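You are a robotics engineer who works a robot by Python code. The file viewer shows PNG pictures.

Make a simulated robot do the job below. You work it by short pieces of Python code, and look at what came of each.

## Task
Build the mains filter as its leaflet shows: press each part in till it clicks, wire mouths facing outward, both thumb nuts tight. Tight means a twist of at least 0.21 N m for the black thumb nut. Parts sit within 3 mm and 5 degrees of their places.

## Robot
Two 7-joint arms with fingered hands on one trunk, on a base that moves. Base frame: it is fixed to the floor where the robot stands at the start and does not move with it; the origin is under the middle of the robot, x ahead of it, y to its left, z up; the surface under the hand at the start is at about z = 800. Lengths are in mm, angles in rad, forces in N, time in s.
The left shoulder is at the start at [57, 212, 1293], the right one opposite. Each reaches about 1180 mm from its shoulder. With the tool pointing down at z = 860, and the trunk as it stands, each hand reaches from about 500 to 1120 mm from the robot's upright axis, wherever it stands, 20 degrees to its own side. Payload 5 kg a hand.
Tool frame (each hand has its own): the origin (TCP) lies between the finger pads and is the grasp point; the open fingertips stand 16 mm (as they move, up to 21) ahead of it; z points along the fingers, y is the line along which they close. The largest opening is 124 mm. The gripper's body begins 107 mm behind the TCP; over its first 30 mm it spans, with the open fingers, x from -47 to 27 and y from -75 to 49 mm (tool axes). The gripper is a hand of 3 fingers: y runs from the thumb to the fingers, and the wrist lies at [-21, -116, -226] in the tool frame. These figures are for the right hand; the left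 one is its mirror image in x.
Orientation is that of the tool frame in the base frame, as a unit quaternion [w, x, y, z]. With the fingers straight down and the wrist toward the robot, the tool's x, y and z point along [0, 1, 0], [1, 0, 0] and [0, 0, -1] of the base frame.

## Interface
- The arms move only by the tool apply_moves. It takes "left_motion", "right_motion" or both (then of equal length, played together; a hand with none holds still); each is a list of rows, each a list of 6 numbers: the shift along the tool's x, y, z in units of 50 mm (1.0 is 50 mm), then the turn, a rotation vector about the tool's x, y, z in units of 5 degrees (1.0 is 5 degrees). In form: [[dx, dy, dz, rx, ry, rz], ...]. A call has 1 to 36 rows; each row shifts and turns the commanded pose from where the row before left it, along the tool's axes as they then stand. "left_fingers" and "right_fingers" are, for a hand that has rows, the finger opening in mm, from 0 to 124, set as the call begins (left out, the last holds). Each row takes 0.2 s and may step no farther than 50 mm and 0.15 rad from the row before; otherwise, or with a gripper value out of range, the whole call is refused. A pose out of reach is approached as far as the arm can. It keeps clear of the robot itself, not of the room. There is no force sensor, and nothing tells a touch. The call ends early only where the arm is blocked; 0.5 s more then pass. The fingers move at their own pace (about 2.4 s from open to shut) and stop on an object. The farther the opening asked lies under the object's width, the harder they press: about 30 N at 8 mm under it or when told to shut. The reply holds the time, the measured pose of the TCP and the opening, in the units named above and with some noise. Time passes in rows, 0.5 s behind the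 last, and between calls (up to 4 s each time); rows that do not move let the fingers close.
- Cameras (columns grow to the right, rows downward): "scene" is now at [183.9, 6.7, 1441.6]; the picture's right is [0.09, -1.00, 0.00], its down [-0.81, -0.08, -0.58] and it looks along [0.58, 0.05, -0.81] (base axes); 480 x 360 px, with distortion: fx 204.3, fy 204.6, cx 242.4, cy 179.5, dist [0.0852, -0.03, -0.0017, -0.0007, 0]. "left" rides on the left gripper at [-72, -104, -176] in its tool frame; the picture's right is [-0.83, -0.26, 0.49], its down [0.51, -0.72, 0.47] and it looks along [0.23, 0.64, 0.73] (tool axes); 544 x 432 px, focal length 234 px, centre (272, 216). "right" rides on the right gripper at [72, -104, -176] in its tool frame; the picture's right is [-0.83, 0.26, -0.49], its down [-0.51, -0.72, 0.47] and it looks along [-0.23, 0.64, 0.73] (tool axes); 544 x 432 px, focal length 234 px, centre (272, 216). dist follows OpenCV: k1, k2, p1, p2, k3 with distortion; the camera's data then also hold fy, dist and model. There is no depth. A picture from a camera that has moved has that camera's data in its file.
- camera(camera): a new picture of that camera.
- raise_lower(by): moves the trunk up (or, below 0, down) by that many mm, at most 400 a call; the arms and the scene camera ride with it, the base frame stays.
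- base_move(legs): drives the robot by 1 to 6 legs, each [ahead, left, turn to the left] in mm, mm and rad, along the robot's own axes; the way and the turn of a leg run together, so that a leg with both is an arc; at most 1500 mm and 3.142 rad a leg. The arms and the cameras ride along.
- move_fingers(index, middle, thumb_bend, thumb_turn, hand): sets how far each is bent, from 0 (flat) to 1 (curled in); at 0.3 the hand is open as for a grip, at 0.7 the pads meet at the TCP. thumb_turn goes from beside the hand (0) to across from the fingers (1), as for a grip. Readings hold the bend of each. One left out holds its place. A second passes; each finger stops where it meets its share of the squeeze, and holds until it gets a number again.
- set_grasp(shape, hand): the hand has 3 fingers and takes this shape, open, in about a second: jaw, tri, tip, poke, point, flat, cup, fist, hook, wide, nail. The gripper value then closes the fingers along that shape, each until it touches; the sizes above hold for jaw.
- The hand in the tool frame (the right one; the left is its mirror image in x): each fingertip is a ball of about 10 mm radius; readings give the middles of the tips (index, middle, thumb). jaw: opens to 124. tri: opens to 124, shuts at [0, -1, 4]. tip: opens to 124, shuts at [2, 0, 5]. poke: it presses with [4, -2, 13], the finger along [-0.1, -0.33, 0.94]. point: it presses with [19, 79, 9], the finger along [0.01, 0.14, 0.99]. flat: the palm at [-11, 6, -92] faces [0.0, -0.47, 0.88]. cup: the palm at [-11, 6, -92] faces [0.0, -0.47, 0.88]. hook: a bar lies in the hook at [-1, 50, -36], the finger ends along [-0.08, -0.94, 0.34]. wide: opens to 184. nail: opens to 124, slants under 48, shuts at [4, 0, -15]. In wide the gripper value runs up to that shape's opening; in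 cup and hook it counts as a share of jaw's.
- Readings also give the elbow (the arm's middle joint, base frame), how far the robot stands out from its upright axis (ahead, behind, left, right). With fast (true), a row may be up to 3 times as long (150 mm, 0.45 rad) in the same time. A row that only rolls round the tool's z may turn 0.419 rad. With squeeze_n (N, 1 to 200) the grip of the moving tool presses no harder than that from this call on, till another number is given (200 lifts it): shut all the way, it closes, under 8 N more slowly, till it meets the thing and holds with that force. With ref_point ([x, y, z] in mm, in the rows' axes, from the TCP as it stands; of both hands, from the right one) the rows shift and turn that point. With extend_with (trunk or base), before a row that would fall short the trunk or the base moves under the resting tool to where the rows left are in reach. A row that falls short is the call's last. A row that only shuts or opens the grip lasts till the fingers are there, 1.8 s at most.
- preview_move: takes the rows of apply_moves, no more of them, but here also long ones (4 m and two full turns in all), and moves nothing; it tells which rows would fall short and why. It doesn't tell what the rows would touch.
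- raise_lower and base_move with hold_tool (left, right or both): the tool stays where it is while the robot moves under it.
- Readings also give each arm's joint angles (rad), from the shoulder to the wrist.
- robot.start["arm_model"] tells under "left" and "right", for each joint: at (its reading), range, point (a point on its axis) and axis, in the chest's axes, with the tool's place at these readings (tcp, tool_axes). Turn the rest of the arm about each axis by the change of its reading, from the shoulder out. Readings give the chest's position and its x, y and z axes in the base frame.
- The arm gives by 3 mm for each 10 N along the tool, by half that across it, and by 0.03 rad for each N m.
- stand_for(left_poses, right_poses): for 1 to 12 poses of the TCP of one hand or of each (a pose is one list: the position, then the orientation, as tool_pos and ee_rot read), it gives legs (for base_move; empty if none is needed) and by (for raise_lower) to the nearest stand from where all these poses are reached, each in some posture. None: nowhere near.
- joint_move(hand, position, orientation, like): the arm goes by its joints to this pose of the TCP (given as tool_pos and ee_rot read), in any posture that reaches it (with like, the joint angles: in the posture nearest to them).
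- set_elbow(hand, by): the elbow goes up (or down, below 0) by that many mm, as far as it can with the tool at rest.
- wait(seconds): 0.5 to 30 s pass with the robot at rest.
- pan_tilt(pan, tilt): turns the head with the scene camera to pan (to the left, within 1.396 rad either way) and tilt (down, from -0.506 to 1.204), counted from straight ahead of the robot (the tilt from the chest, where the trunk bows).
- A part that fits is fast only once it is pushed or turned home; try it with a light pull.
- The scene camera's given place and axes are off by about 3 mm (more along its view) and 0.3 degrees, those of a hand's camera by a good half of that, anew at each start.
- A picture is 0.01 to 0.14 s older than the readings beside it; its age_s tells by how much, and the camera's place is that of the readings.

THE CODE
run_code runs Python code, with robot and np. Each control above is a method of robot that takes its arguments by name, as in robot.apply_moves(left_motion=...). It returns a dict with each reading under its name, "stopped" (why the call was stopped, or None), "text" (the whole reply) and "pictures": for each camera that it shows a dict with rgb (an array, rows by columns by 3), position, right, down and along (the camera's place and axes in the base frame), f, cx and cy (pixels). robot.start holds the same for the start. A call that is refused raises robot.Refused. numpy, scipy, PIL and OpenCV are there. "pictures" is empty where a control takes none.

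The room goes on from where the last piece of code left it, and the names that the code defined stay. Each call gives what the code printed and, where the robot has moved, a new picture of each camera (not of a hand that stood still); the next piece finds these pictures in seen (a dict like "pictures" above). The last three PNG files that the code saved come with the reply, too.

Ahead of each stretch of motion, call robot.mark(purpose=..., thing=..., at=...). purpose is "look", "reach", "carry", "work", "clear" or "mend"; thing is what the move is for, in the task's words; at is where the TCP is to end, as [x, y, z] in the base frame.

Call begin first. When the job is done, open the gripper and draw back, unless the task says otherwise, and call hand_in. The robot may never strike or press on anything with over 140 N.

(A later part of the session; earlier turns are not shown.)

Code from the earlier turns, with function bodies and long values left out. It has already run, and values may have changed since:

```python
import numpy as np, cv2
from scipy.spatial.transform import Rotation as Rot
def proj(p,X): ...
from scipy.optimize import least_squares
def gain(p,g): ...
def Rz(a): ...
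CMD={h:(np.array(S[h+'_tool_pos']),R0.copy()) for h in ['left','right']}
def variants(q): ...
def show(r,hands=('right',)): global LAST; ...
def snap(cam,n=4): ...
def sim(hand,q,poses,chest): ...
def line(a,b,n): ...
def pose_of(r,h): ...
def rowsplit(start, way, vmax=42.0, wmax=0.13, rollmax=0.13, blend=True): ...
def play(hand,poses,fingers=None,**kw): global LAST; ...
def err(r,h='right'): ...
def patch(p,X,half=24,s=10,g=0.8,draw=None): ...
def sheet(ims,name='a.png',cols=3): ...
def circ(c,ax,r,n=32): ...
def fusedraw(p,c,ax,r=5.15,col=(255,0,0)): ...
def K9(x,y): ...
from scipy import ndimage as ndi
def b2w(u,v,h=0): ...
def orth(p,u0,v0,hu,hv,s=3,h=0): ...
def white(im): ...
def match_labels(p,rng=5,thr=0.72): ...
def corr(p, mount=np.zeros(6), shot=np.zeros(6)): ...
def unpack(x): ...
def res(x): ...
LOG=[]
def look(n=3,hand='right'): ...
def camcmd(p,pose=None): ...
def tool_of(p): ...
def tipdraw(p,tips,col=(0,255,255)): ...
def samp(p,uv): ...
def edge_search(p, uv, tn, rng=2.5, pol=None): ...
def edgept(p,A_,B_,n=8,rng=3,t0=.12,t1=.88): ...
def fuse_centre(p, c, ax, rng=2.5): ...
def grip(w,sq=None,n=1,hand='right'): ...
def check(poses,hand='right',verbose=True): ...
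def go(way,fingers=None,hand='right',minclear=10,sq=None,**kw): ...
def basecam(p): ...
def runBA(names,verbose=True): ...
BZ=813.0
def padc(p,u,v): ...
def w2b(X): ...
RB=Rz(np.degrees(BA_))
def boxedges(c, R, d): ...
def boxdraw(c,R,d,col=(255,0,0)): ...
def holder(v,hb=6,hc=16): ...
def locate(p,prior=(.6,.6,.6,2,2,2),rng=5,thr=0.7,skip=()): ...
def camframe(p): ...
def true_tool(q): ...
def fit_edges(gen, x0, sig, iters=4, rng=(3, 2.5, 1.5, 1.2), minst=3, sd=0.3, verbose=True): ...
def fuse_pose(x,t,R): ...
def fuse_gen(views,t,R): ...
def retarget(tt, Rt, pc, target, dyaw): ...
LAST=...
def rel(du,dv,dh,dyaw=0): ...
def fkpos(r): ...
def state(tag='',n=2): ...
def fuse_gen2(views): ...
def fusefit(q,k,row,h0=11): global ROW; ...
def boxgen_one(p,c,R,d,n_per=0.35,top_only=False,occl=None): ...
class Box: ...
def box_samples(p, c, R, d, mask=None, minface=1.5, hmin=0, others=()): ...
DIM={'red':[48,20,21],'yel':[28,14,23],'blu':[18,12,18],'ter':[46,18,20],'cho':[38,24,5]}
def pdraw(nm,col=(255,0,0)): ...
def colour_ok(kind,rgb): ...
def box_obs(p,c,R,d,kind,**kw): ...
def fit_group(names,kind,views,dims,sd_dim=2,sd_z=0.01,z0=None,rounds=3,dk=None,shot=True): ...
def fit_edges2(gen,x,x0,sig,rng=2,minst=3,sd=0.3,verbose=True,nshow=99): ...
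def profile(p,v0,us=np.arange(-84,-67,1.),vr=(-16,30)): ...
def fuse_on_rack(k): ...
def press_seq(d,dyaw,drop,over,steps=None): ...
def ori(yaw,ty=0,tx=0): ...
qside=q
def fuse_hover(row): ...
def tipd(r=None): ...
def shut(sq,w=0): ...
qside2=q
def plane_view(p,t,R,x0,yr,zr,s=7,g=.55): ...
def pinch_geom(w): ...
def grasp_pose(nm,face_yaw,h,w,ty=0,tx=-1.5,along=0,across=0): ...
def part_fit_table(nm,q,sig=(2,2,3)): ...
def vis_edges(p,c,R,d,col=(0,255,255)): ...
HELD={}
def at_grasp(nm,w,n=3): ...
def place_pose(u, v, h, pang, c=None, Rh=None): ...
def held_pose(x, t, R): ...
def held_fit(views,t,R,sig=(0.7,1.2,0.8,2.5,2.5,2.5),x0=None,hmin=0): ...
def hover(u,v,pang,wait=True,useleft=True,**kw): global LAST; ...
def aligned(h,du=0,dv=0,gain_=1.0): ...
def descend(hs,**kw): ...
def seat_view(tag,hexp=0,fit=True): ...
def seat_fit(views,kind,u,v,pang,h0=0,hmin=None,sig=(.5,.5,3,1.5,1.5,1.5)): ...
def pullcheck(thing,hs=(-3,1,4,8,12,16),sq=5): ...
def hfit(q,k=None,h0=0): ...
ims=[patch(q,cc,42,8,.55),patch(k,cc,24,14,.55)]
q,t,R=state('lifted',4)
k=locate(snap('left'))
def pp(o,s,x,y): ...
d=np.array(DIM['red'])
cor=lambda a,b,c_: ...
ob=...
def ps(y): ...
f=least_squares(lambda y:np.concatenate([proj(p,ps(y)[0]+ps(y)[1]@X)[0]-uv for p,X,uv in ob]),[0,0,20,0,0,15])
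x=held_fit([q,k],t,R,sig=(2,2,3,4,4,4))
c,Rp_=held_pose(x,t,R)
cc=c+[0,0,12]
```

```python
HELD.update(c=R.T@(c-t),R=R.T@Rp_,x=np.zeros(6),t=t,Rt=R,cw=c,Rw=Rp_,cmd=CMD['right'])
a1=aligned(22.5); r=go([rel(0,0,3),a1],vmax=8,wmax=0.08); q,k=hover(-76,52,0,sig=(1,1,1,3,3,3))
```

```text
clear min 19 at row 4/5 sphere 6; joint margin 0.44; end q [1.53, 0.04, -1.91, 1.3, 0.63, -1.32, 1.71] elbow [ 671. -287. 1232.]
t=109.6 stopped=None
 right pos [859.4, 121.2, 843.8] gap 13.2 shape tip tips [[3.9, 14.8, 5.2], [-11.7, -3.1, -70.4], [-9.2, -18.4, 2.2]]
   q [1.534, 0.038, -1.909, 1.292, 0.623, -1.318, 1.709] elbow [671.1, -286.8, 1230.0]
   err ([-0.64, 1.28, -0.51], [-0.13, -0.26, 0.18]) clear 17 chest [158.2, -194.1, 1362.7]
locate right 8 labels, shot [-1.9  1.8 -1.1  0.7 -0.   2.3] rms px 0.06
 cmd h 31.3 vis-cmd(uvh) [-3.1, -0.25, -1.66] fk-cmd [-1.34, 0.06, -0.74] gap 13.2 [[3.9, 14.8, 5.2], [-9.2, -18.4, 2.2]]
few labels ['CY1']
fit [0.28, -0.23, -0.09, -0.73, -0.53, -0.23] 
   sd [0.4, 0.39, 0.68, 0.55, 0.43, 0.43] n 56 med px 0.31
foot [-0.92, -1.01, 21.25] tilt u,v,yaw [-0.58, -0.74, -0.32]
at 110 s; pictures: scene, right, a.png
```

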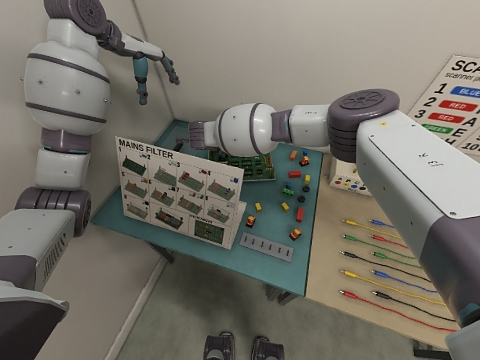

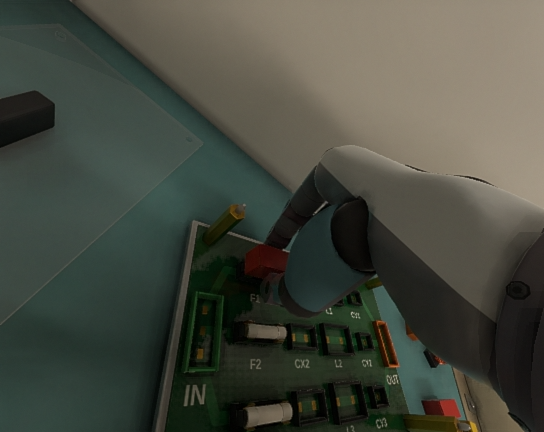

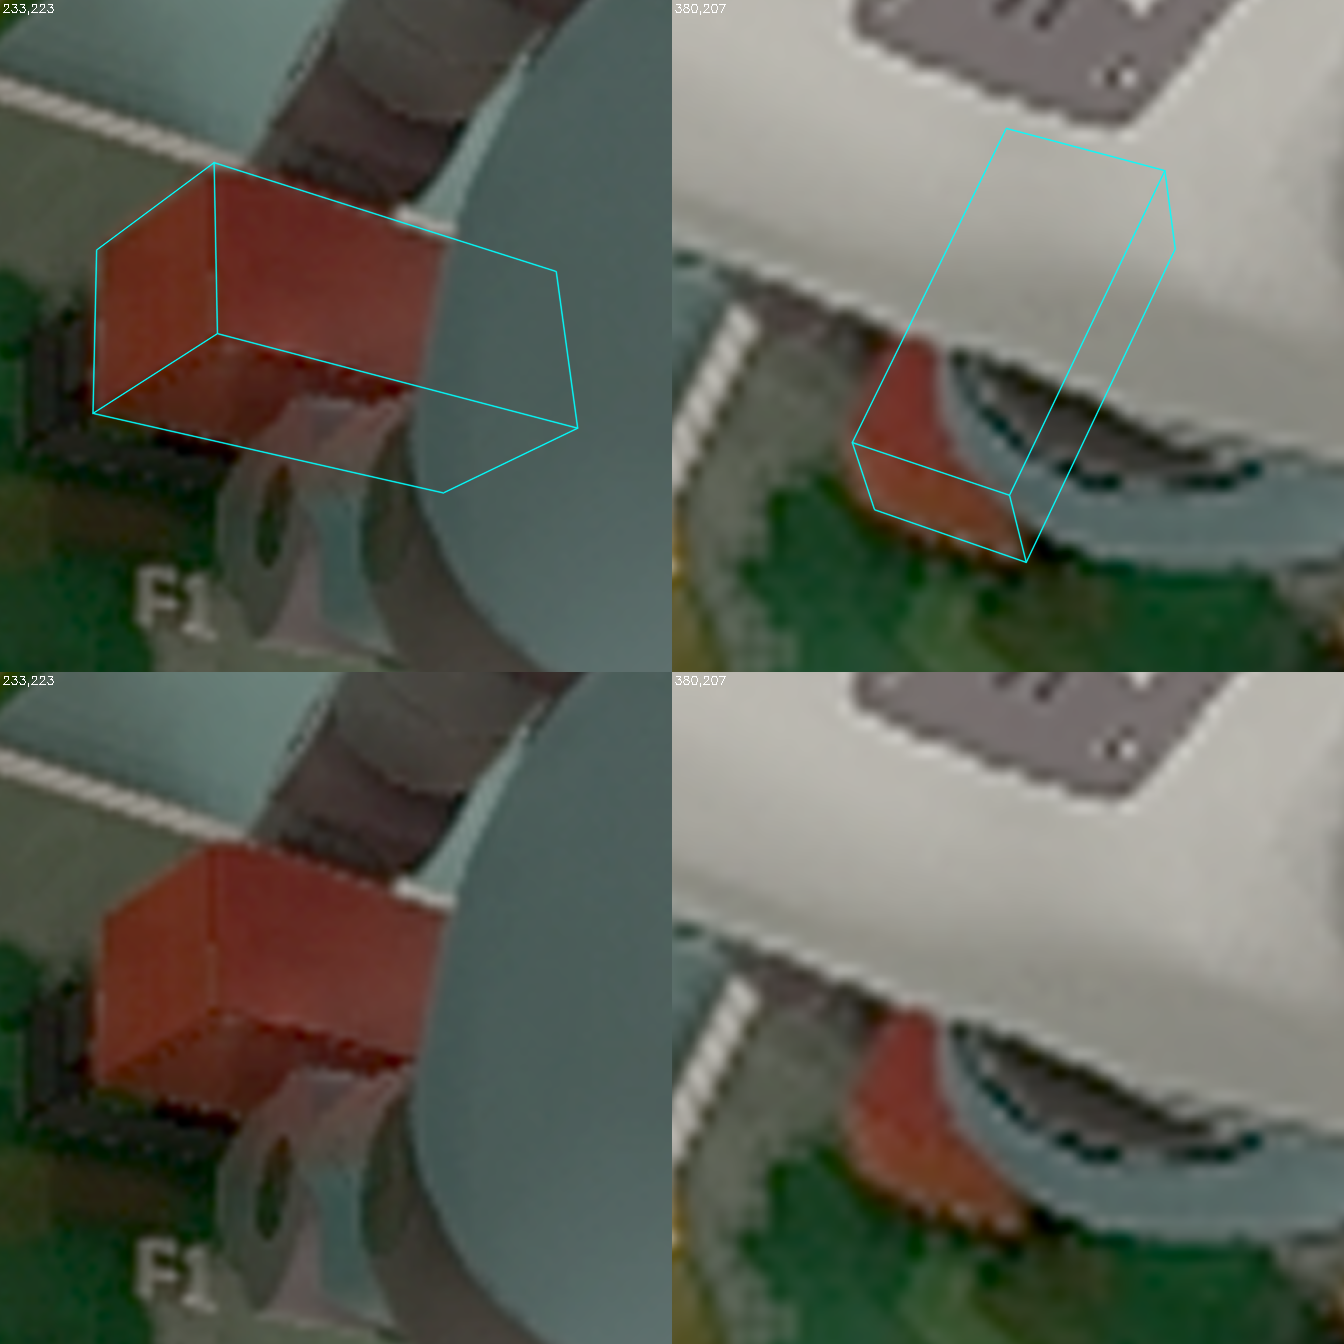

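```python
def guarded(hs_list,base,lim=2.2,**kw):
    # each entry: rows of foot heights; go on only while the hand follows
    for hs in hs_list:
        r=play('right',[aligned(h,**kw) for h in hs]); q,t,R=state('h %s'%hs[-1]); lag=(t-CMD['right'][0])[2]-base
        print('   lag %.1f foot by hand'%lag,(w2b(held_pose(HELD['x'],t,R)[0])-[*HELD['uv'],0]).round(1))
        if lag>lim: print('   CAUGHT'); return False,q
    return True,q
HELD['cmd']=CMD['right']
ok,q=guarded([[20.5,18,14.5,11],[9,7]],-1.6,gain_=.5,dv=0.2)
k=locate(snap('left')); cc=b2w(-76,52,18); sheet([patch(q,cc,42,8,.55,vis_edges(q,b2w(-76,52,7),RB,d)),patch(k,cc,24,14,.55)],cols=2)
```

```text
locate right 8 labels, shot [-1.2  1.5 -1.1  0.7  0.3  1.7] rms px 0.05
h 11 cmd h 21.1 vis-cmd(uvh) [-2.49, -0.65, -1.44] fk-cmd [0.54, -0.13, -1.5] gap 13.3 [[3.1, 14.4, 5.2], [-9.2, -18.4, 2.2]]
   lag 0.2 foot by hand [ 0.6 -0.2 11.2]
locate right 8 labels, shot [-1.4  1.8 -0.2  0.7  0.4  1. ] rms px 0.07
h 7 cmd h 17.1 vis-cmd(uvh) [-2.69, -0.8, 0.12] fk-cmd [-0.47, -0.63, 1.8] gap 13.4 [[3.1, 14.4, 5.2], [-9.0, -16.5, 3.0]]
   lag 1.7 foot by hand [ 0.4 -0.4  8.8]
locate left 3 labels, shot [ 0.1 -0.1  0.3 -1.6 -0.7 -0.1] rms px 0.07
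at 112 s; pictures: scene, right, a.png
```

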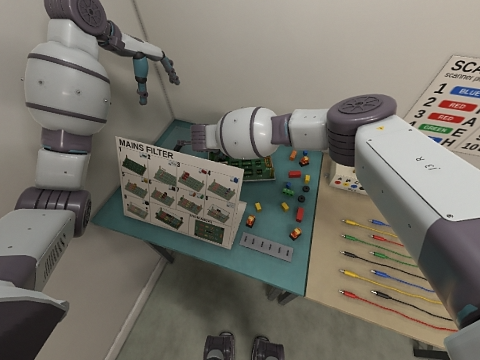

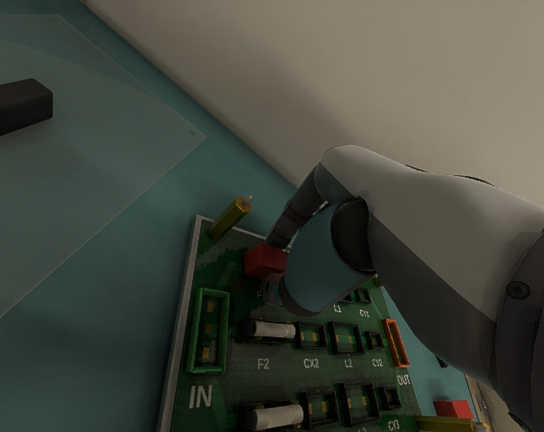

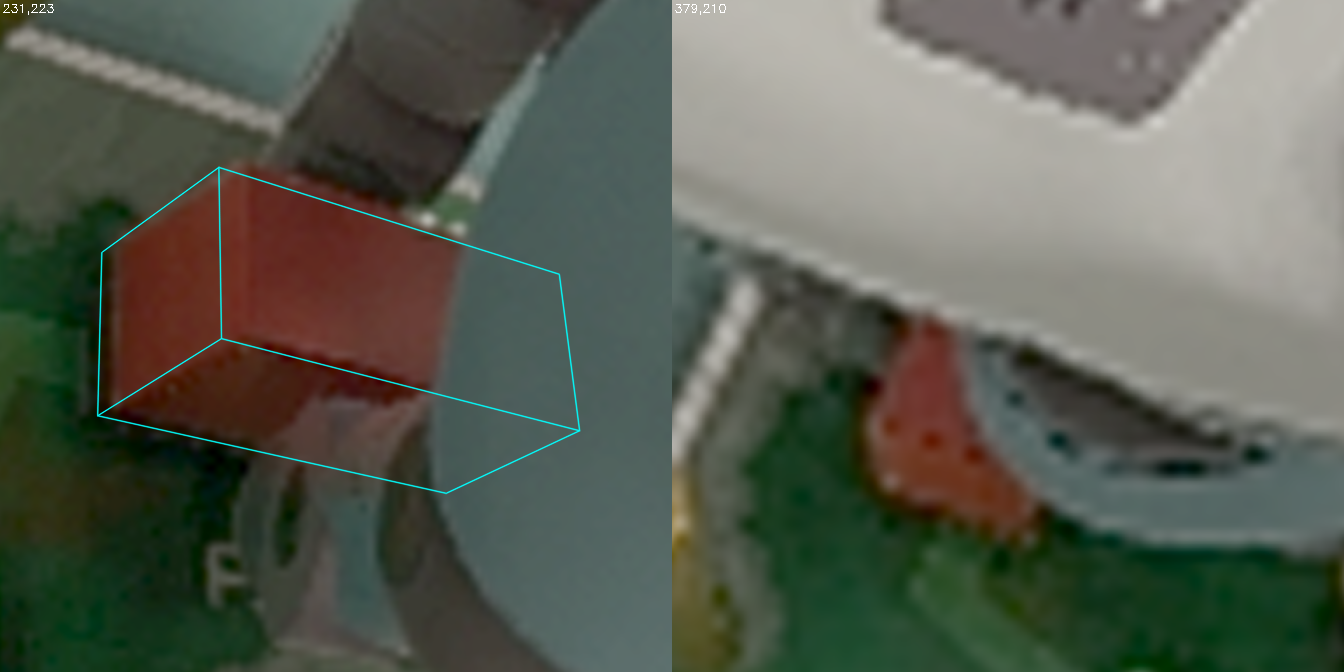

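```python
xs=seat_fit([q,k],'red',-76,52,0,9,sig=(1.2,1,2,3,4,2))
c=b2w(-76+xs[0],52+xs[1],xs[2]); Rp_=RB@Rot.from_rotvec(np.radians(xs[3:])).as_matrix()
print([w2b(c+Rp_@cor(a,b,0)).round(1).tolist() for a in (-1,1) for b in (-1,1)])
sheet([patch(q,cc,42,8,.55,vis_edges(q,c,Rp_,d)),patch(k,cc,24,14,.55,vis_edges(k,c,Rp_,d))],cols=2)
```

```text
fit [-0.75, -0.32, 9.08, 0.08, 3.83, 0.65] 
   sd [0.36, 0.38, 0.63, 0.45, 0.42, 0.4] n 58 med px 0.18
[[-100.9, 41.8, 10.7], [-101.2, 61.0, 10.7], [-52.3, 42.4, 7.4], [-52.6, 61.6, 7.5]]
at 112 s; pictures: a.png
```

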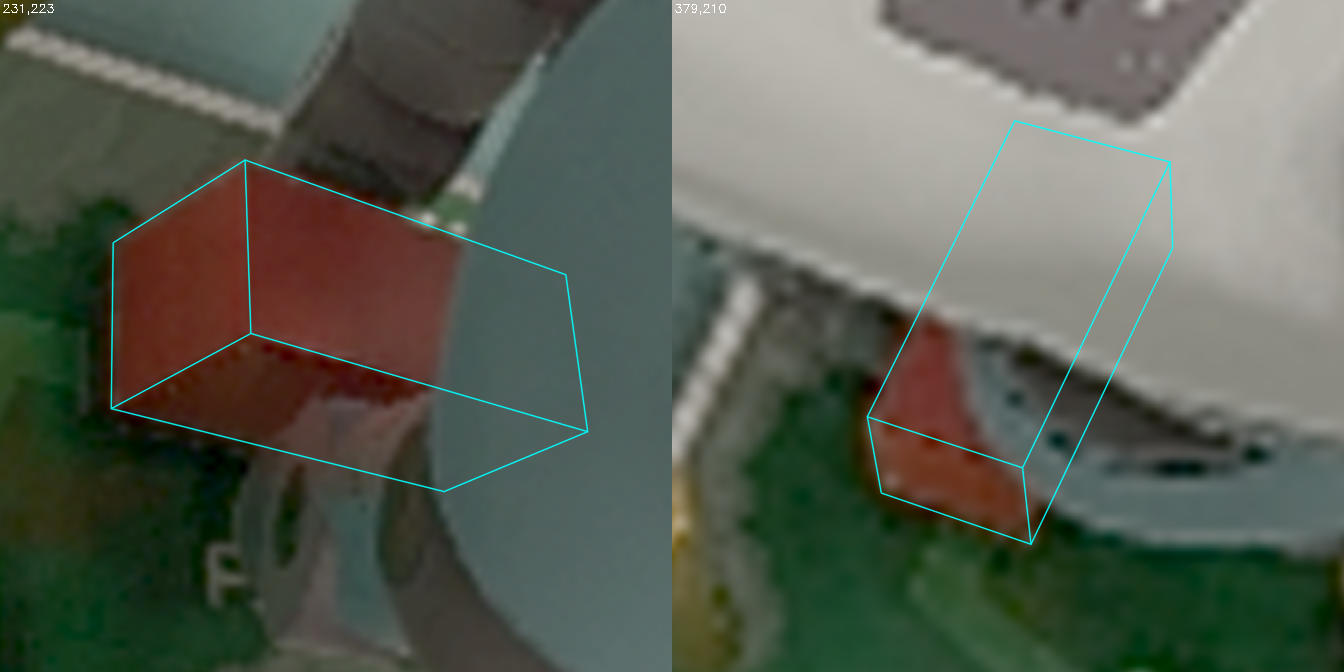

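```python
r=grip(30); m,dy=pinch_geom(19); Rstd=ori(21.35-dy,0,-1.5); Tre=(b2w(-76,52,20)-Rstd@m-RB@np.array([-2,0,-1]),Rstd)
r=go([Tre],vmax=6,wmax=0.1); q,t,R=state('open',4); k=locate(snap('left'))
xs=seat_fit([q,k],'red',-76,52,0,3,sig=(1,1,4,3,4,2)); c=b2w(-76+xs[0],52+xs[1],xs[2]); Rp_=RB@Rot.from_rotvec(np.radians(xs[3:])).as_matrix()
sheet([patch(q,cc,42,8,.55,vis_edges(q,c,Rp_,d)),patch(k,cc,24,14,.55,vis_edges(k,c,Rp_,d))],cols=2)
```

```text
clear min 16 at row 0/4 sphere 6; joint margin 0.46; end q [1.53, 0.15, -1.89, 1.35, 0.66, -1.03, 1.53] elbow [ 680. -340. 1234.]
t=115.0 stopped=None
 right pos [860.7, 117.3, 837.3] gap 28.9 shape tip tips [[1.1, 26.1, 6.3], [-13.4, -3.1, -57.1], [0.7, -27.3, 4.8]]
   q [1.532, 0.155, -1.89, 1.356, 0.656, -1.03, 1.536] elbow [681.1, -338.9, 1232.9]
   err ([-0.35, 0.12, -0.72], [0.12, -0.12, 0.11]) clear 47 chest [156.6, -192.8, 1363.7]
locate right 7 labels, shot [-0.6  1.3 -1.1  1.2  0.4 -0.2] rms px 0.06
open cmd h 25.0 vis-cmd(uvh) [-1.74, -0.02, -2.19] fk-cmd [-0.88, -0.92, -1.73] gap 28.9 [[1.1, 26.1, 6.3], [0.7, -27.3, 4.8]]
locate left 4 labels, shot [ 0.4  0.2 -0.2  1.7 -1.5  0.7] rms px 0.05
fit [-0.16, 0.08, 1.16, -0.37, 0.15, 0.25] 
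   sd [0.18, 0.29, 0.46, 0.52, 0.37, 0.36] n 76 med px 0.16
at 115 s; pictures: scene, right, a.png
```

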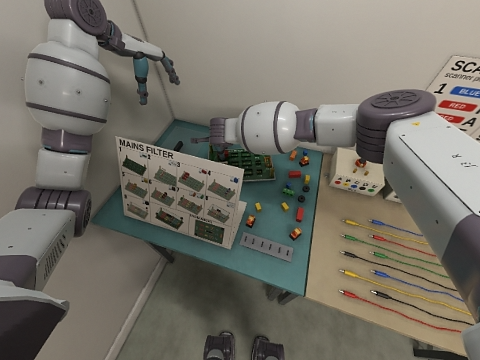

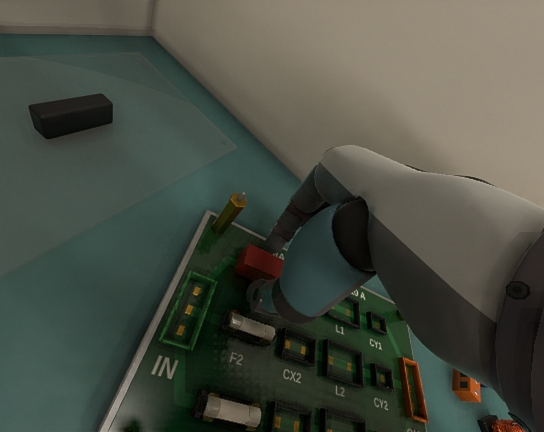

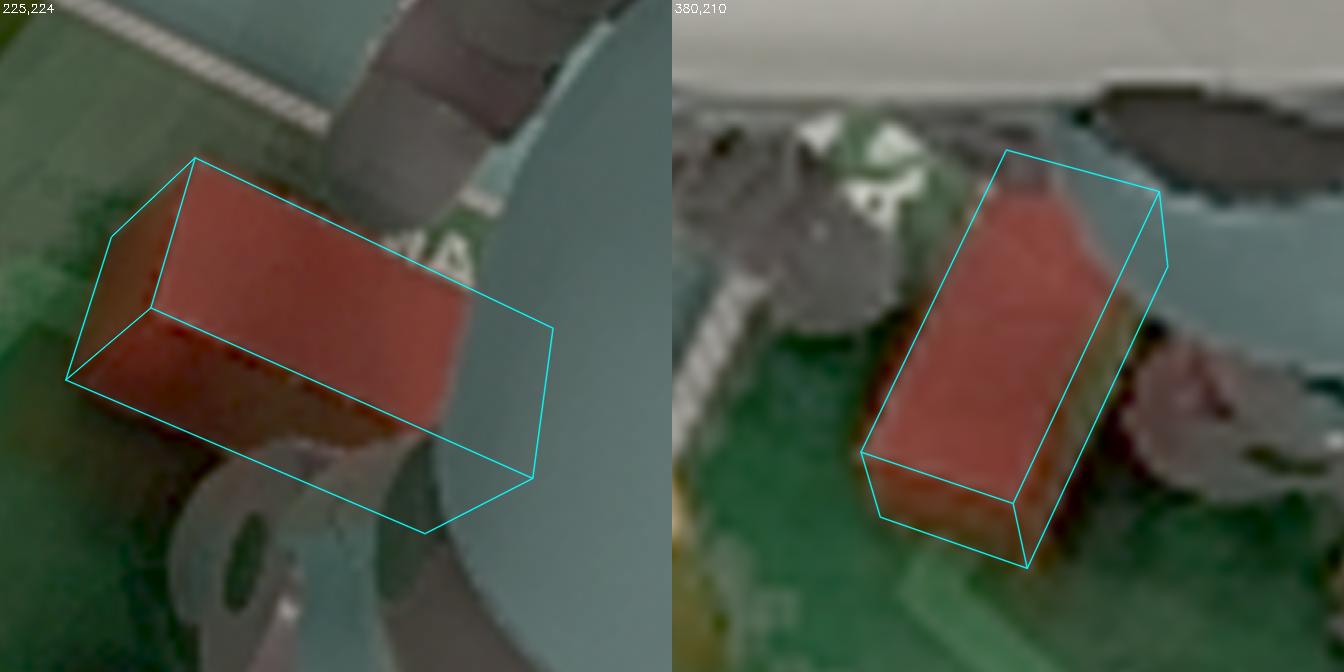

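```python
def prof(tag,h0=0,n=3,left=True):
    q,t,R=state(tag,n); k=locate(snap('left')) if left else None; x=hfit(q,k,h0); return q,k,x
r=play('right',[rel(0,0,-2)]); r=shut(15); q,k,x=prof('gripped',1)
r=play('right',[rel(0,0,-3),rel(0,0,-7),rel(0,0,-11)]); q,k,x=prof('pressed',0)
r=play('right',[rel(0,0,5),rel(0,0,9.5)]); q,k,x=prof('neutral',0)
```

```text
shut [33.7 33.7] gap 15.7 [[3.7, 15.7, 5.2], [-0.1, -17.7, 2.5]] t 118.0
locate right 8 labels, shot [-1.   0.8 -1.   1.3  0.5 -0.8] rms px 0.06
gripped cmd h 23.0 vis-cmd(uvh) [-1.6, -0.27, -1.38] fk-cmd [-0.36, 0.19, 0.68] gap 15.7 [[3.7, 15.7, 5.2], [-0.1, -17.7, 2.5]]
locate left 4 labels, shot [ 0.4  0.2 -0.1  1.7 -1.7  0.6] rms px 0.04
fit [-0.48, 0.13, 2.73, -2.88, 1.57, 1.39] 
   sd [0.16, 0.18, 0.4, 0.47, 0.34, 0.33] n 79 med px 0.17
locate right 8 labels, shot [-0.5  1.2  1.4 -0.3  0.6  0.1] rms px 0.08
pressed cmd h 12.0 vis-cmd(uvh) [-1.76, -0.24, 4.47] fk-cmd [-0.92, -0.13, 4.56] gap 16.6 [[3.7, 15.7, 5.2], [-0.1, -17.7, 2.5]]
locate left 4 labels, shot [-0.1 -0.5  0.1 -3.9  0.4  0.6] rms px 0.05
fit [-0.07, -0.04, -0.19, -0.76, 0.04, 0.71] 
   sd [0.11, 0.13, 0.33, 0.42, 0.29, 0.31] n 74 med px 0.15
locate right 8 labels, shot [-0.8  1.6 -2.1  0.7  0.4 -1.2] rms px 0.07
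neutral cmd h 21.5 vis-cmd(uvh) [-1.8, -0.05, -3.25] fk-cmd [1.03, 0.73, -1.69] gap 15.4 [[2.4, 15.6, 4.3], [-0.1, -17.7, 2.5]]
locate left 4 labels, shot [-0.7 -0.5 -0.1 -1.2  2.6  0.7] rms px 0.08
fit [-0.1, 0.08, 0.11, -1.24, -0.15, 1.12] 
   sd [0.13, 0.15, 0.34, 0.5, 0.31, 0.33] n 77 med px 0.19
at 120 s; pictures: scene, right
```

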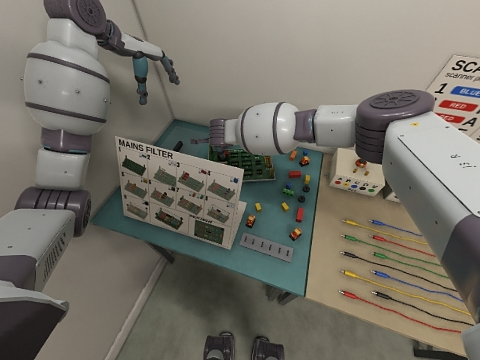

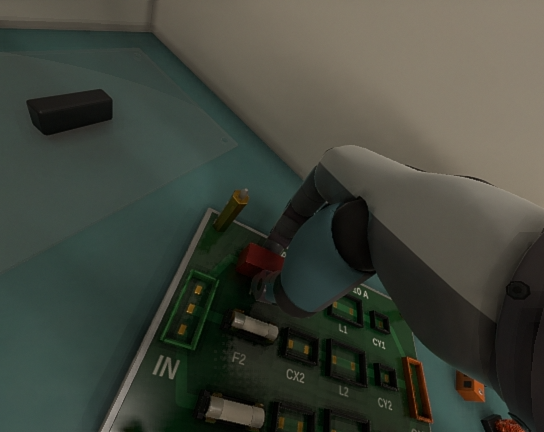

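```python
import io,contextlib
def quiet(f,*a,**k):
    with contextlib.redirect_stdout(io.StringIO()): return f(*a,**k)
def flank(q,row,us):
    hh=np.arange(-8,36,0.1); U,H=np.meshgrid(us,hh); X=b2w(U.ravel(),np.full(U.size,float(row)),H.ravel()).T
    I=samp(q,proj(q,X).reshape(U.shape+(2,)))[...,2].mean(1); g=ndi.gaussian_filter1d(I,6,order=1)
    lo=hh[hh<10][np.argmax(g[hh<10])]; hi=hh[hh>18][np.argmin(g[hh>18])]; return lo,hi
ims=[]
for i,p in enumerate(LOG):
    b=w2b(p['cmd'][0])
    if abs(b[0]+76)<8 and b[2]<40 and i<36:
        row=int(round(b[1]/52)*52); q=quiet(locate,p)
        U,H=np.meshgrid(np.arange(-102,-72,1/8),np.arange(34,-6,-1/8)); X=b2w(U.ravel(),np.full(U.size,float(row)),H.ravel()).T
        m_=proj(q,X).reshape(U.shape+(2,)).astype(np.float32); im=cv2.remap(gain(q,.5)['rgb'],m_[...,0],m_[...,1],cv2.INTER_CUBIC)
        for h in (24,26): cv2.line(im,(0,(34-h)*8),(im.shape[1],(34-h)*8),(255,0,0),1)
        cv2.putText(im,'%d row %d cmd %.0f'%(i,row,b[2]),(10,14),0,.5,(255,255,255),1)
        if i>=16: ims.append(im)
        print(i,row,round(b[2],1),np.round(flank(q,row,np.arange(-93,-88,.5)),1))
sheet(ims,cols=6)
```

```text
4 52 39.2 [ 1.3 20.6]
5 52 28.1 [10.  32.8]
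6 52 28.1 [10.  32.3]
7 52 28.1 [10.  32.7]
8 52 19.6 [ 7.7 25.3]
9 52 15.1 [ 2.8 23.8]
10 52 11.1 [ 2.  23.5]
11 52 21.1 [ 4.8 24.3]
12 52 32.6 [ 1.7 24.8]
13 52 34.6 [ 9.6 25.1]
14 52 26.6 [ 9.4 24.6]
15 52 21.6 [ 9.3 24.5]
16 52 17.6 [ 9.2 24.3]
17 52 34.6 [ 1.8 24.8]
18 52 18.6 [ 2.6 24.4]
19 52 23.1 [ 5.9 24.5]
20 52 34.1 [ 9.6 25.4]
22 0 29.2 [-1.4 29.5]
23 0 10.6 [10.  23.1]
24 0 34.6 [10.  24.6]
26 -52 27.7 [-0.9 22.2]
29 -52 28.4 [10.  28.1]
30 -52 12.4 [ 8.2 18.1]
31 -52 36.4 [ 8.3 18.1]
34 52 25.5 [10.  24.8]
35 52 11.5 [ 7.5 31.2]
at 120 s; pictures: a.png
```

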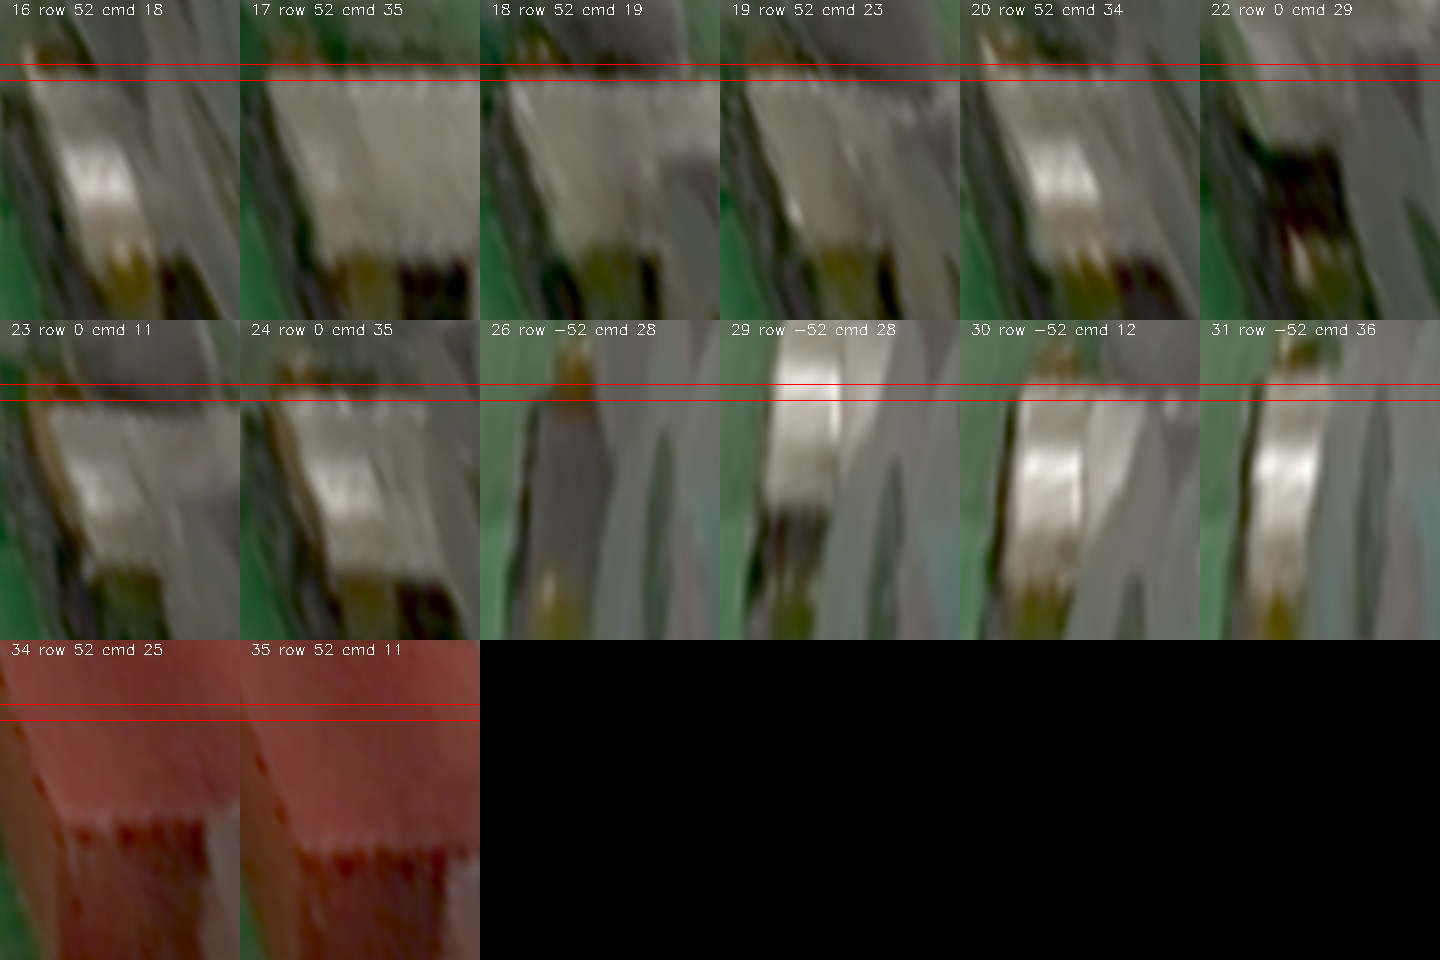

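```python
qB=HELD['q']
ims=[]
for nm,qq,rows in [('qside',qside,(52,0)),('qside2',qside2,(52,0)),('qB',qB,(52,0,-52))]:
    for row in rows:
        ROW=row; xs=quiet(fit_edges,fuse_gen2([(qq,[-8,-6,-4,-2,0,2,4,6,8],[-8,-6,-4,-2,0,2,4,6,8],0)]),[0,0,13.5,0,0],[.1,.02,3,.1,.1],rng=(1.5,1.2,1.2,1.2)); print(nm,row,xs[2].round(2))
        ims.append(patch(qq,b2w(-76,row,13),16,11,.6,fusedraw(qq,b2w(-76,row,13.3),RB[:,0])))
sheet(ims,cols=4)
r=grip(28); q,k,x=prof('released',0,4)
```

```text
qside 52 14.05
qside 0 14.6
qside2 52 14.29
qside2 0 14.9
qB 52 14.99
qB 0 15.03
qB -52 14.5
locate right 8 labels, shot [-0.2  1.6 -0.2  0.8  0.1 -0.3] rms px 0.06
released cmd h 21.5 vis-cmd(uvh) [-2.43, 0.36, -0.24] fk-cmd [-0.27, 0.44, -0.09] gap 29.0 [[2.5, 23.8, 5.5], [-1.1, -25.1, 2.7]]
locate left 4 labels, shot [-0.7 -0.6 -0.1 -1.2  2.3  0.2] rms px 0.07
fit [-0.09, 0.39, 1.22, -0.78, 0.05, -0.33] 
   sd [0.13, 0.27, 0.42, 0.54, 0.3, 0.34] n 76 med px 0.21
at 121 s; pictures: scene, right, a.png
```

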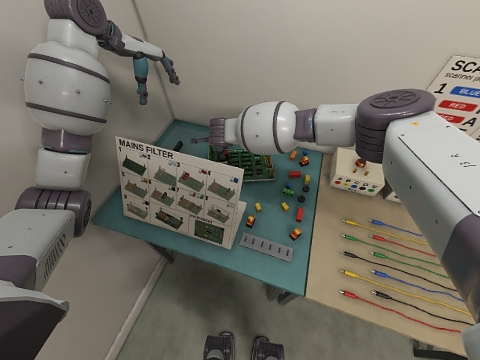

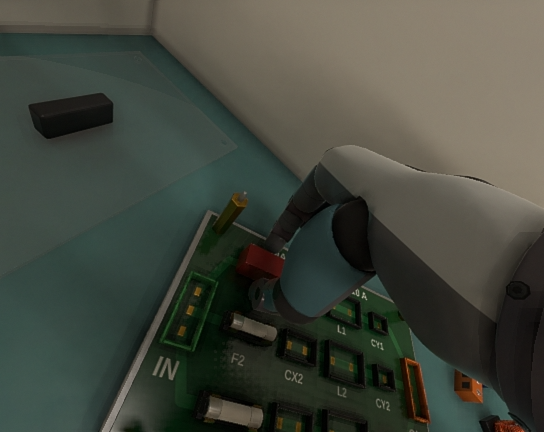

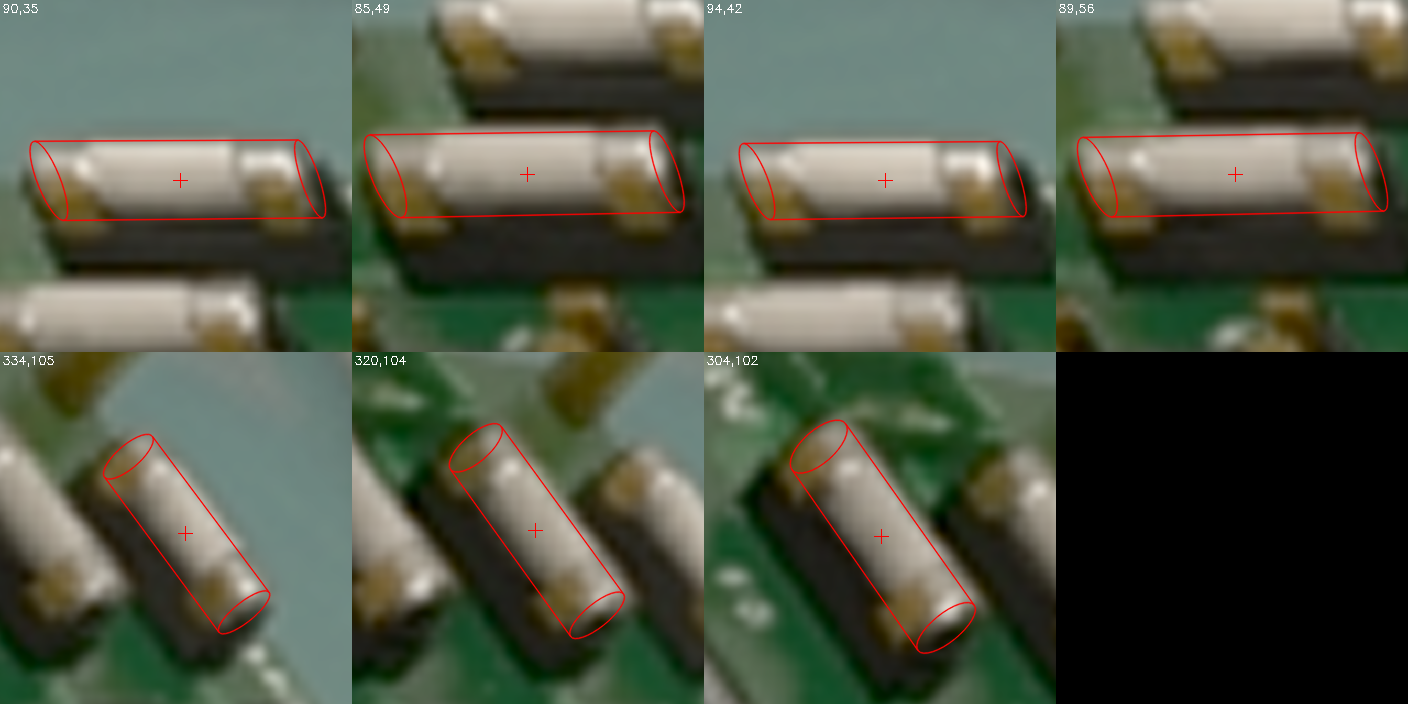

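```python
def edge_h(q,kind,u,v,pang=0,hs=np.arange(-6,8,0.05)):
    # height implied by each visible top edge, from the colour step across it
    d=DIM[kind]; Rr=RB@Rz(pang); out=[]
    for (a,b) in [((-.42,.5),(-.2,.5)),((-.42,-.5),(-.2,-.5)),((-.5,-.3),(-.5,.3))]:
        f=np.linspace(0,1,12)[:,None]; P=(np.array(a)+(np.array(b)-np.array(a))*f)*d[:2]
        X=b2w(u,v,0)+np.c_[P,np.zeros(12)]@Rr.T; X=X[None]+np.array([0,0,1.])*(hs+d[2])[:,None,None]
        I=samp(q,proj(q,X.reshape(-1,3)).reshape(len(hs),12,2)).mean(1); g=np.linalg.norm(ndi.gaussian_filter1d(I,14,axis=0,order=1),axis=1); out.append(hs[g.argmax()])
    return np.round(out,2).tolist()
ims=[]
for i in range(len(LOG)-5,len(LOG)):
    qq=quiet(locate,LOG[i]); print(i,edge_h(qq,'red',-76,52))
    U,W=np.meshgrid(np.arange(-112,-62,1/9),np.arange(68,28,-1/9)); X=b2w(U.ravel(),W.ravel(),np.full(U.size,23.3)).T
    m_=proj(qq,X).reshape(U.shape+(2,)).astype(np.float32); im=cv2.remap(gain(qq,.55)['rgb'],m_[...,0],m_[...,1],cv2.INTER_CUBIC)
    cv2.rectangle(im,(int((112-100.35)*9),int((68-61.6)*9)),(600,int((68-42.4)*9)),(0,255,255),1); ims.append(im)
sheet(ims)
```

```text
47 [1.85, 0.9, 0.7]
48 [5.1, 4.2, 4.0]
49 [0.15, -0.4, -0.15]
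50 [0.85, 0.05, 0.05]
51 [2.8, 2.2, 1.25]
at 121 s; pictures: a.png
```

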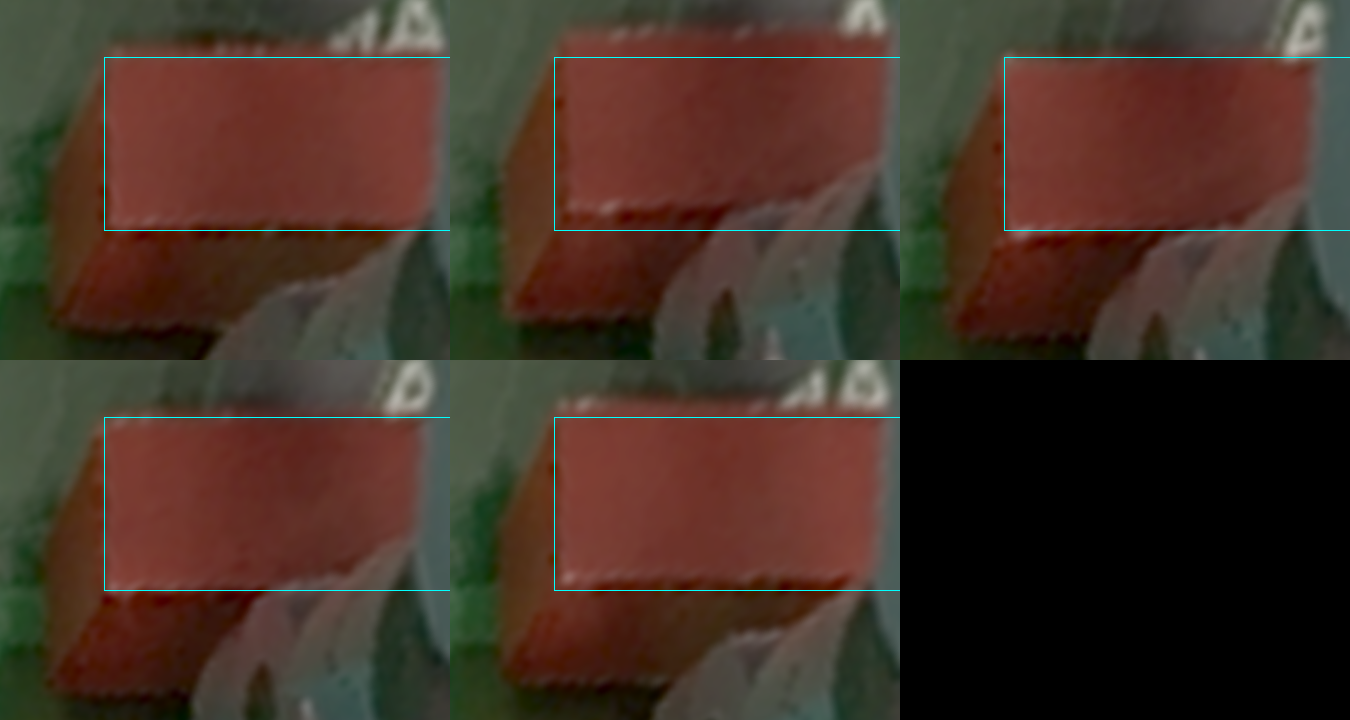

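```python
LLOG=[]
def both(tag,n=3):
    q,t,R=state(tag,n); k=quiet(locate,snap('left')); LLOG.append((tag,q,k)); return q,k,t,R
def report(tag,h0=0):
    q,k,t,R=both(tag); u,v=HELD['uv']; x=quiet(seat_fit,[q,k],HELD['kind'],u,v,HELD['pang'],h0,sig=(1,1,4,2,2,2))
    print('    free fit',x.round(2).tolist(),'edge h',edge_h(q,HELD['kind'],u,v,HELD['pang'])); return q,k,x
report('released')
robot.mark(purpose='work',thing='light pull on the red cover on F1',at=rel(0,0,3)[0].tolist())
r=play('right',[rel(0.5,0,-2.5)]); r=shut(1.5); report('light pinch')
r=play('right',[rel(0,0,2),rel(0,0,4),rel(0,0,6)]); q,k,x=report('light pull')
```

```text
locate right 8 labels, shot [-0.2  1.6 -0.2  0.8  0.2 -0.4] rms px 0.06
released cmd h 21.5 vis-cmd(uvh) [-2.43, 0.36, -0.24] fk-cmd [-0.27, 0.44, -0.09] gap 29.0 [[2.5, 23.8, 5.5], [-1.1, -25.1, 2.7]]
    free fit [-0.14, 0.6, 1.11, -0.42, 0.32, -0.22] edge h [2.85, 2.2, 1.3]
shut [36.8 36.8] gap 18.3 [[2.6, 16.6, 5.0], [-0.1, -20.1, 3.7]] t 123.5
locate right 8 labels, shot [-0.6  2.2 -1.4  1.3  0.9 -0.3] rms px 0.06
light pinch cmd h 19.0 vis-cmd(uvh) [-2.92, 0.35, -0.8] fk-cmd [-1.23, 0.39, -0.04] gap 18.3 [[2.6, 16.6, 5.0], [-0.1, -20.1, 3.7]]
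    free fit [-0.29, 0.39, 1.23, -2.08, 0.8, 0.45] edge h [3.2, 3.35, 1.95]
locate right 8 labels, shot [-0.4  2.1 -0.8  1.3  0.5 -0.3] rms px 0.05
light pull cmd h 25.0 vis-cmd(uvh) [-2.23, 0.55, -1.54] fk-cmd [-0.56, 0.98, -0.04] gap 18.3 [[2.6, 16.6, 5.0], [-0.1, -20.1, 3.7]]
    free fit [0.15, 0.08, 5.9, -2.48, 1.86, -0.85] edge h [6.9, 7.2, 6.85]
at 124 s; pictures: scene, right
```

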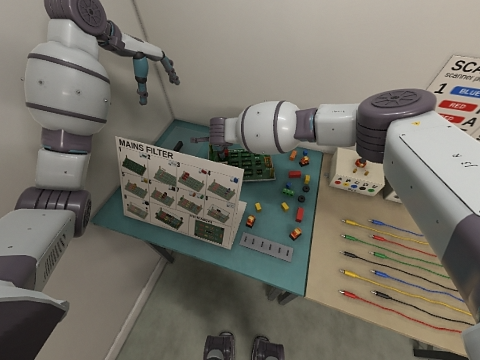

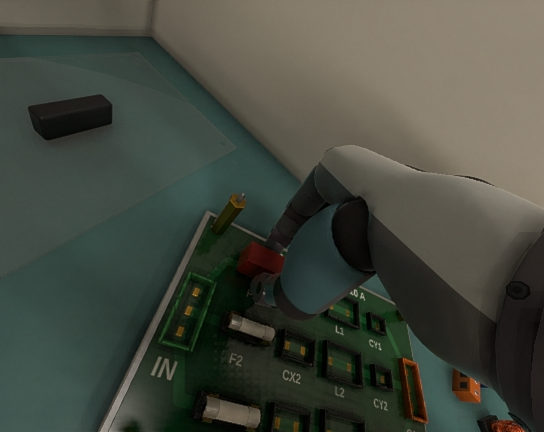

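```python
robot.mark(purpose='mend',thing='red cover, press home again on F1',at=rel(0,0,-7)[0].tolist())
r=play('right',[rel(0,0,3.5),rel(0,0,7)],fingers=0,squeeze_n=13); r=grip(None); q,k,x=report('up',12)
r=play('right',[rel(0,-0.2,-4),rel(0,-0.2,-8.5)]); q,k,x=report('down',4)
```

```text
locate right 8 labels, shot [-0.1  2.1 -1.4  1.3  0.7 -0.1] rms px 0.05
up cmd h 32.0 vis-cmd(uvh) [-2.13, 0.61, -1.01] fk-cmd [-0.24, 0.69, -0.55] gap 14.0 [[2.2, 16.3, 5.8], [0.0, -18.0, 3.2]]
    free fit [0.15, 0.29, 13.99, -2.6, 1.37, 0.38] edge h [5.15, -5.0, -4.65]
locate right 8 labels, shot [-0.3  1.2 -1.2  1.2  0.5 -0.2] rms px 0.06
down cmd h 23.5 vis-cmd(uvh) [-2.14, 0.58, -1.37] fk-cmd [-1.14, 0.3, -0.75] gap 14.0 [[2.2, 16.3, 5.8], [0.3, -18.7, 2.8]]
    free fit [0.0, 0.15, 5.51, -1.73, 1.18, -0.07] edge h [6.7, 6.85, 6.8]
at 126 s; pictures: scene, right
```

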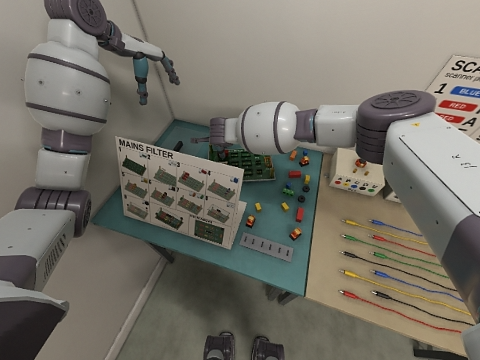

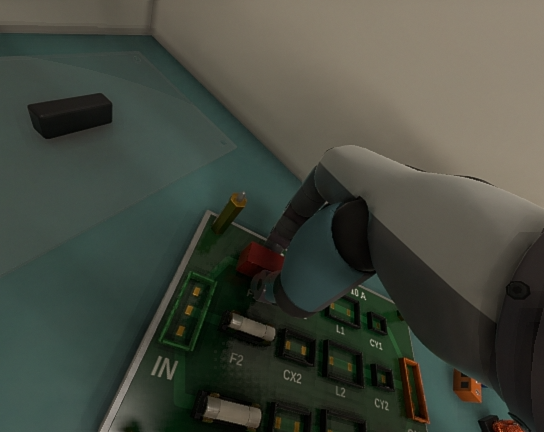

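```python
c0,R0_=CMD['right']; Q=RB@Rot.from_rotvec(np.radians([1.5,-0.8,0])).as_matrix()@RB.T; piv=b2w(-76,52,8)-RB@np.array([-2.1,0.6,-1.3])
CMD_=(piv+Q@(c0-piv),Q@R0_)
for hh in (18,16,14,12,9.5):
    r=play('right',[(np.r_[CMD_[0][:2],BZ+hh],CMD_[1])]); q,k,x=report('press',0)
```

```text
locate right 8 labels, shot [-0.2  1.4 -0.8  2.7  0.9 -0.1] rms px 0.07
press cmd h 18.0 vis-cmd(uvh) [-2.39, 0.36, -0.89] fk-cmd [0.07, 0.29, -0.98] gap 14.0 [[2.2, 16.3, 5.8], [-0.3, -18.3, 3.4]]
    free fit [0.0, 0.13, -0.01, -1.14, 0.25, 0.02] edge h [1.1, 0.55, 0.3]
locate right 8 labels, shot [-0.5  2.5 -0.2  0.8  1.9  1.7] rms px 0.08
press cmd h 16.0 vis-cmd(uvh) [-2.47, 0.6, 0.97] fk-cmd [0.17, 0.11, 2.17] gap 14.0 [[2.7, 14.6, 5.2], [0.6, -18.3, 3.5]]
    free fit [0.06, 0.3, -0.6, -1.58, 0.17, 0.23] edge h [1.3, 0.45, -0.05]
locate right 8 labels, shot [-0.6  2.5  0.8 -0.7  1.6  1.4] rms px 0.08
press cmd h 14.0 vis-cmd(uvh) [-2.59, 0.44, 2.86] fk-cmd [0.99, 0.63, 4.35] gap 14.0 [[2.0, 15.8, 4.7], [-0.4, -18.5, 3.1]]
    free fit [0.2, 0.6, -0.89, -1.01, 0.24, 0.27] edge h [0.75, 0.2, 0.3]
locate right 8 labels, shot [-0.7  2.4  1.6 -0.7  1.3  1.4] rms px 0.09
press cmd h 12.0 vis-cmd(uvh) [-2.55, 0.16, 4.62] fk-cmd [-1.35, -0.21, 5.62] gap 14.1 [[2.0, 15.8, 4.7], [-0.4, -18.5, 3.1]]
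    free fit [-0.08, 0.04, 0.07, -0.58, 0.27, -0.0] edge h [1.0, 0.2, -0.15]
locate right 8 labels, shot [-1.   2.   3.3 -0.9  1.6 -0.2] rms px 0.08
press cmd h 9.5 vis-cmd(uvh) [-2.76, 0.05, 7.11] fk-cmd [-2.23, 0.13, 8.06] gap 14.1 [[2.0, 15.8, 4.7], [-0.4, -18.5, 3.1]]
    free fit [-0.13, -0.16, 0.3, -0.62, -0.12, -0.09] edge h [0.75, 0.05, 0.05]
at 129 s; pictures: scene, right
```

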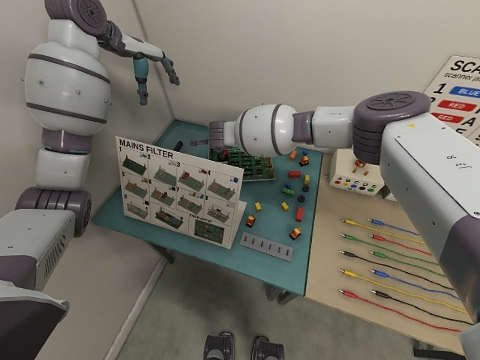

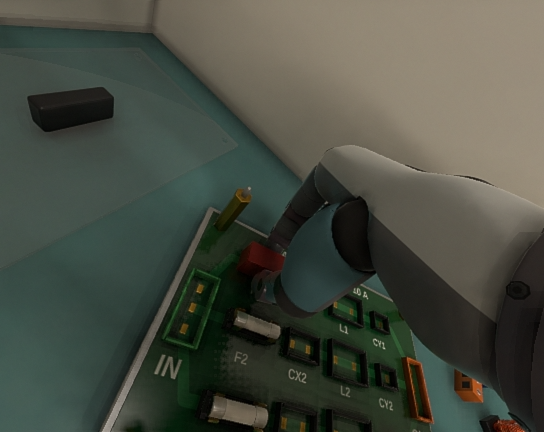

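```python
r=play('right',[rel(0,0,4),rel(0,0,7)]); r=shut(1.2); q,k,x=report('eased',0)
robot.mark(purpose='work',thing='light pull on the red cover on F1',at=rel(0,0,7)[0].tolist())
r=play('right',[rel(0,0,2),rel(0,0,4.5),rel(0,0,7)]); q,k,x=report('light pull',0)
```

```text
shut [36.3 36.1] gap 14.0 [[1.6, 17.7, 5.7], [0.4, -18.4, 4.3]] t 130.7
locate right 8 labels, shot [-0.4  1.1  0.5 -0.8  0.7  0.4] rms px 0.08
eased cmd h 16.5 vis-cmd(uvh) [-2.51, 0.1, 1.13] fk-cmd [-0.59, 0.39, 0.9] gap 14.0 [[1.6, 17.7, 5.7], [0.4, -18.4, 4.3]]
    free fit [-0.09, -0.01, 0.32, -0.97, -0.11, 0.25] edge h [1.1, 0.5, -0.15]
locate right 8 labels, shot [-0.4  1.6 -1.1  0.5  0.4  0.6] rms px 0.05
light pull cmd h 23.5 vis-cmd(uvh) [-2.01, 0.81, -1.66] fk-cmd [0.64, 1.4, -1.72] gap 13.1 [[1.6, 17.7, 5.7], [-0.1, -20.0, 3.8]]
    free fit [-0.39, -0.24, 0.48, -1.6, 0.63, 0.16] edge h [1.7, 0.8, 0.45]
at 132 s; pictures: scene, right
```

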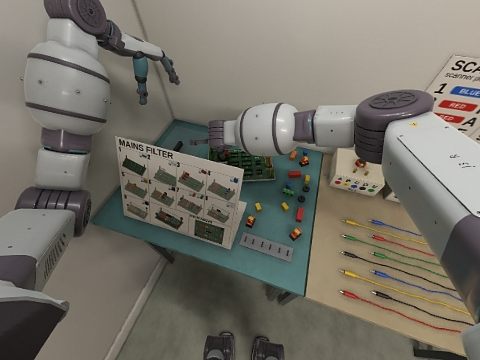

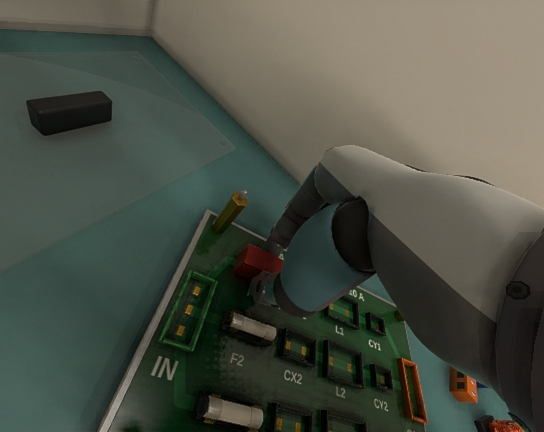

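```python
r=grip(30); q,k,x=report('released',0)
```

```text
locate right 7 labels, shot [-0.5  1.7 -0.8  0.6  0.6  0.7] rms px 0.06
released cmd h 23.5 vis-cmd(uvh) [-2.16, 0.71, -1.18] fk-cmd [0.36, 1.03, -1.81] gap 32.5 [[2.7, 25.0, 4.3], [-0.2, -26.2, 3.0]]
    free fit [-0.29, 0.18, 0.41, -0.36, 0.49, 0.38] edge h [1.1, 0.7, 0.25]
at 133 s; pictures: scene, right
```

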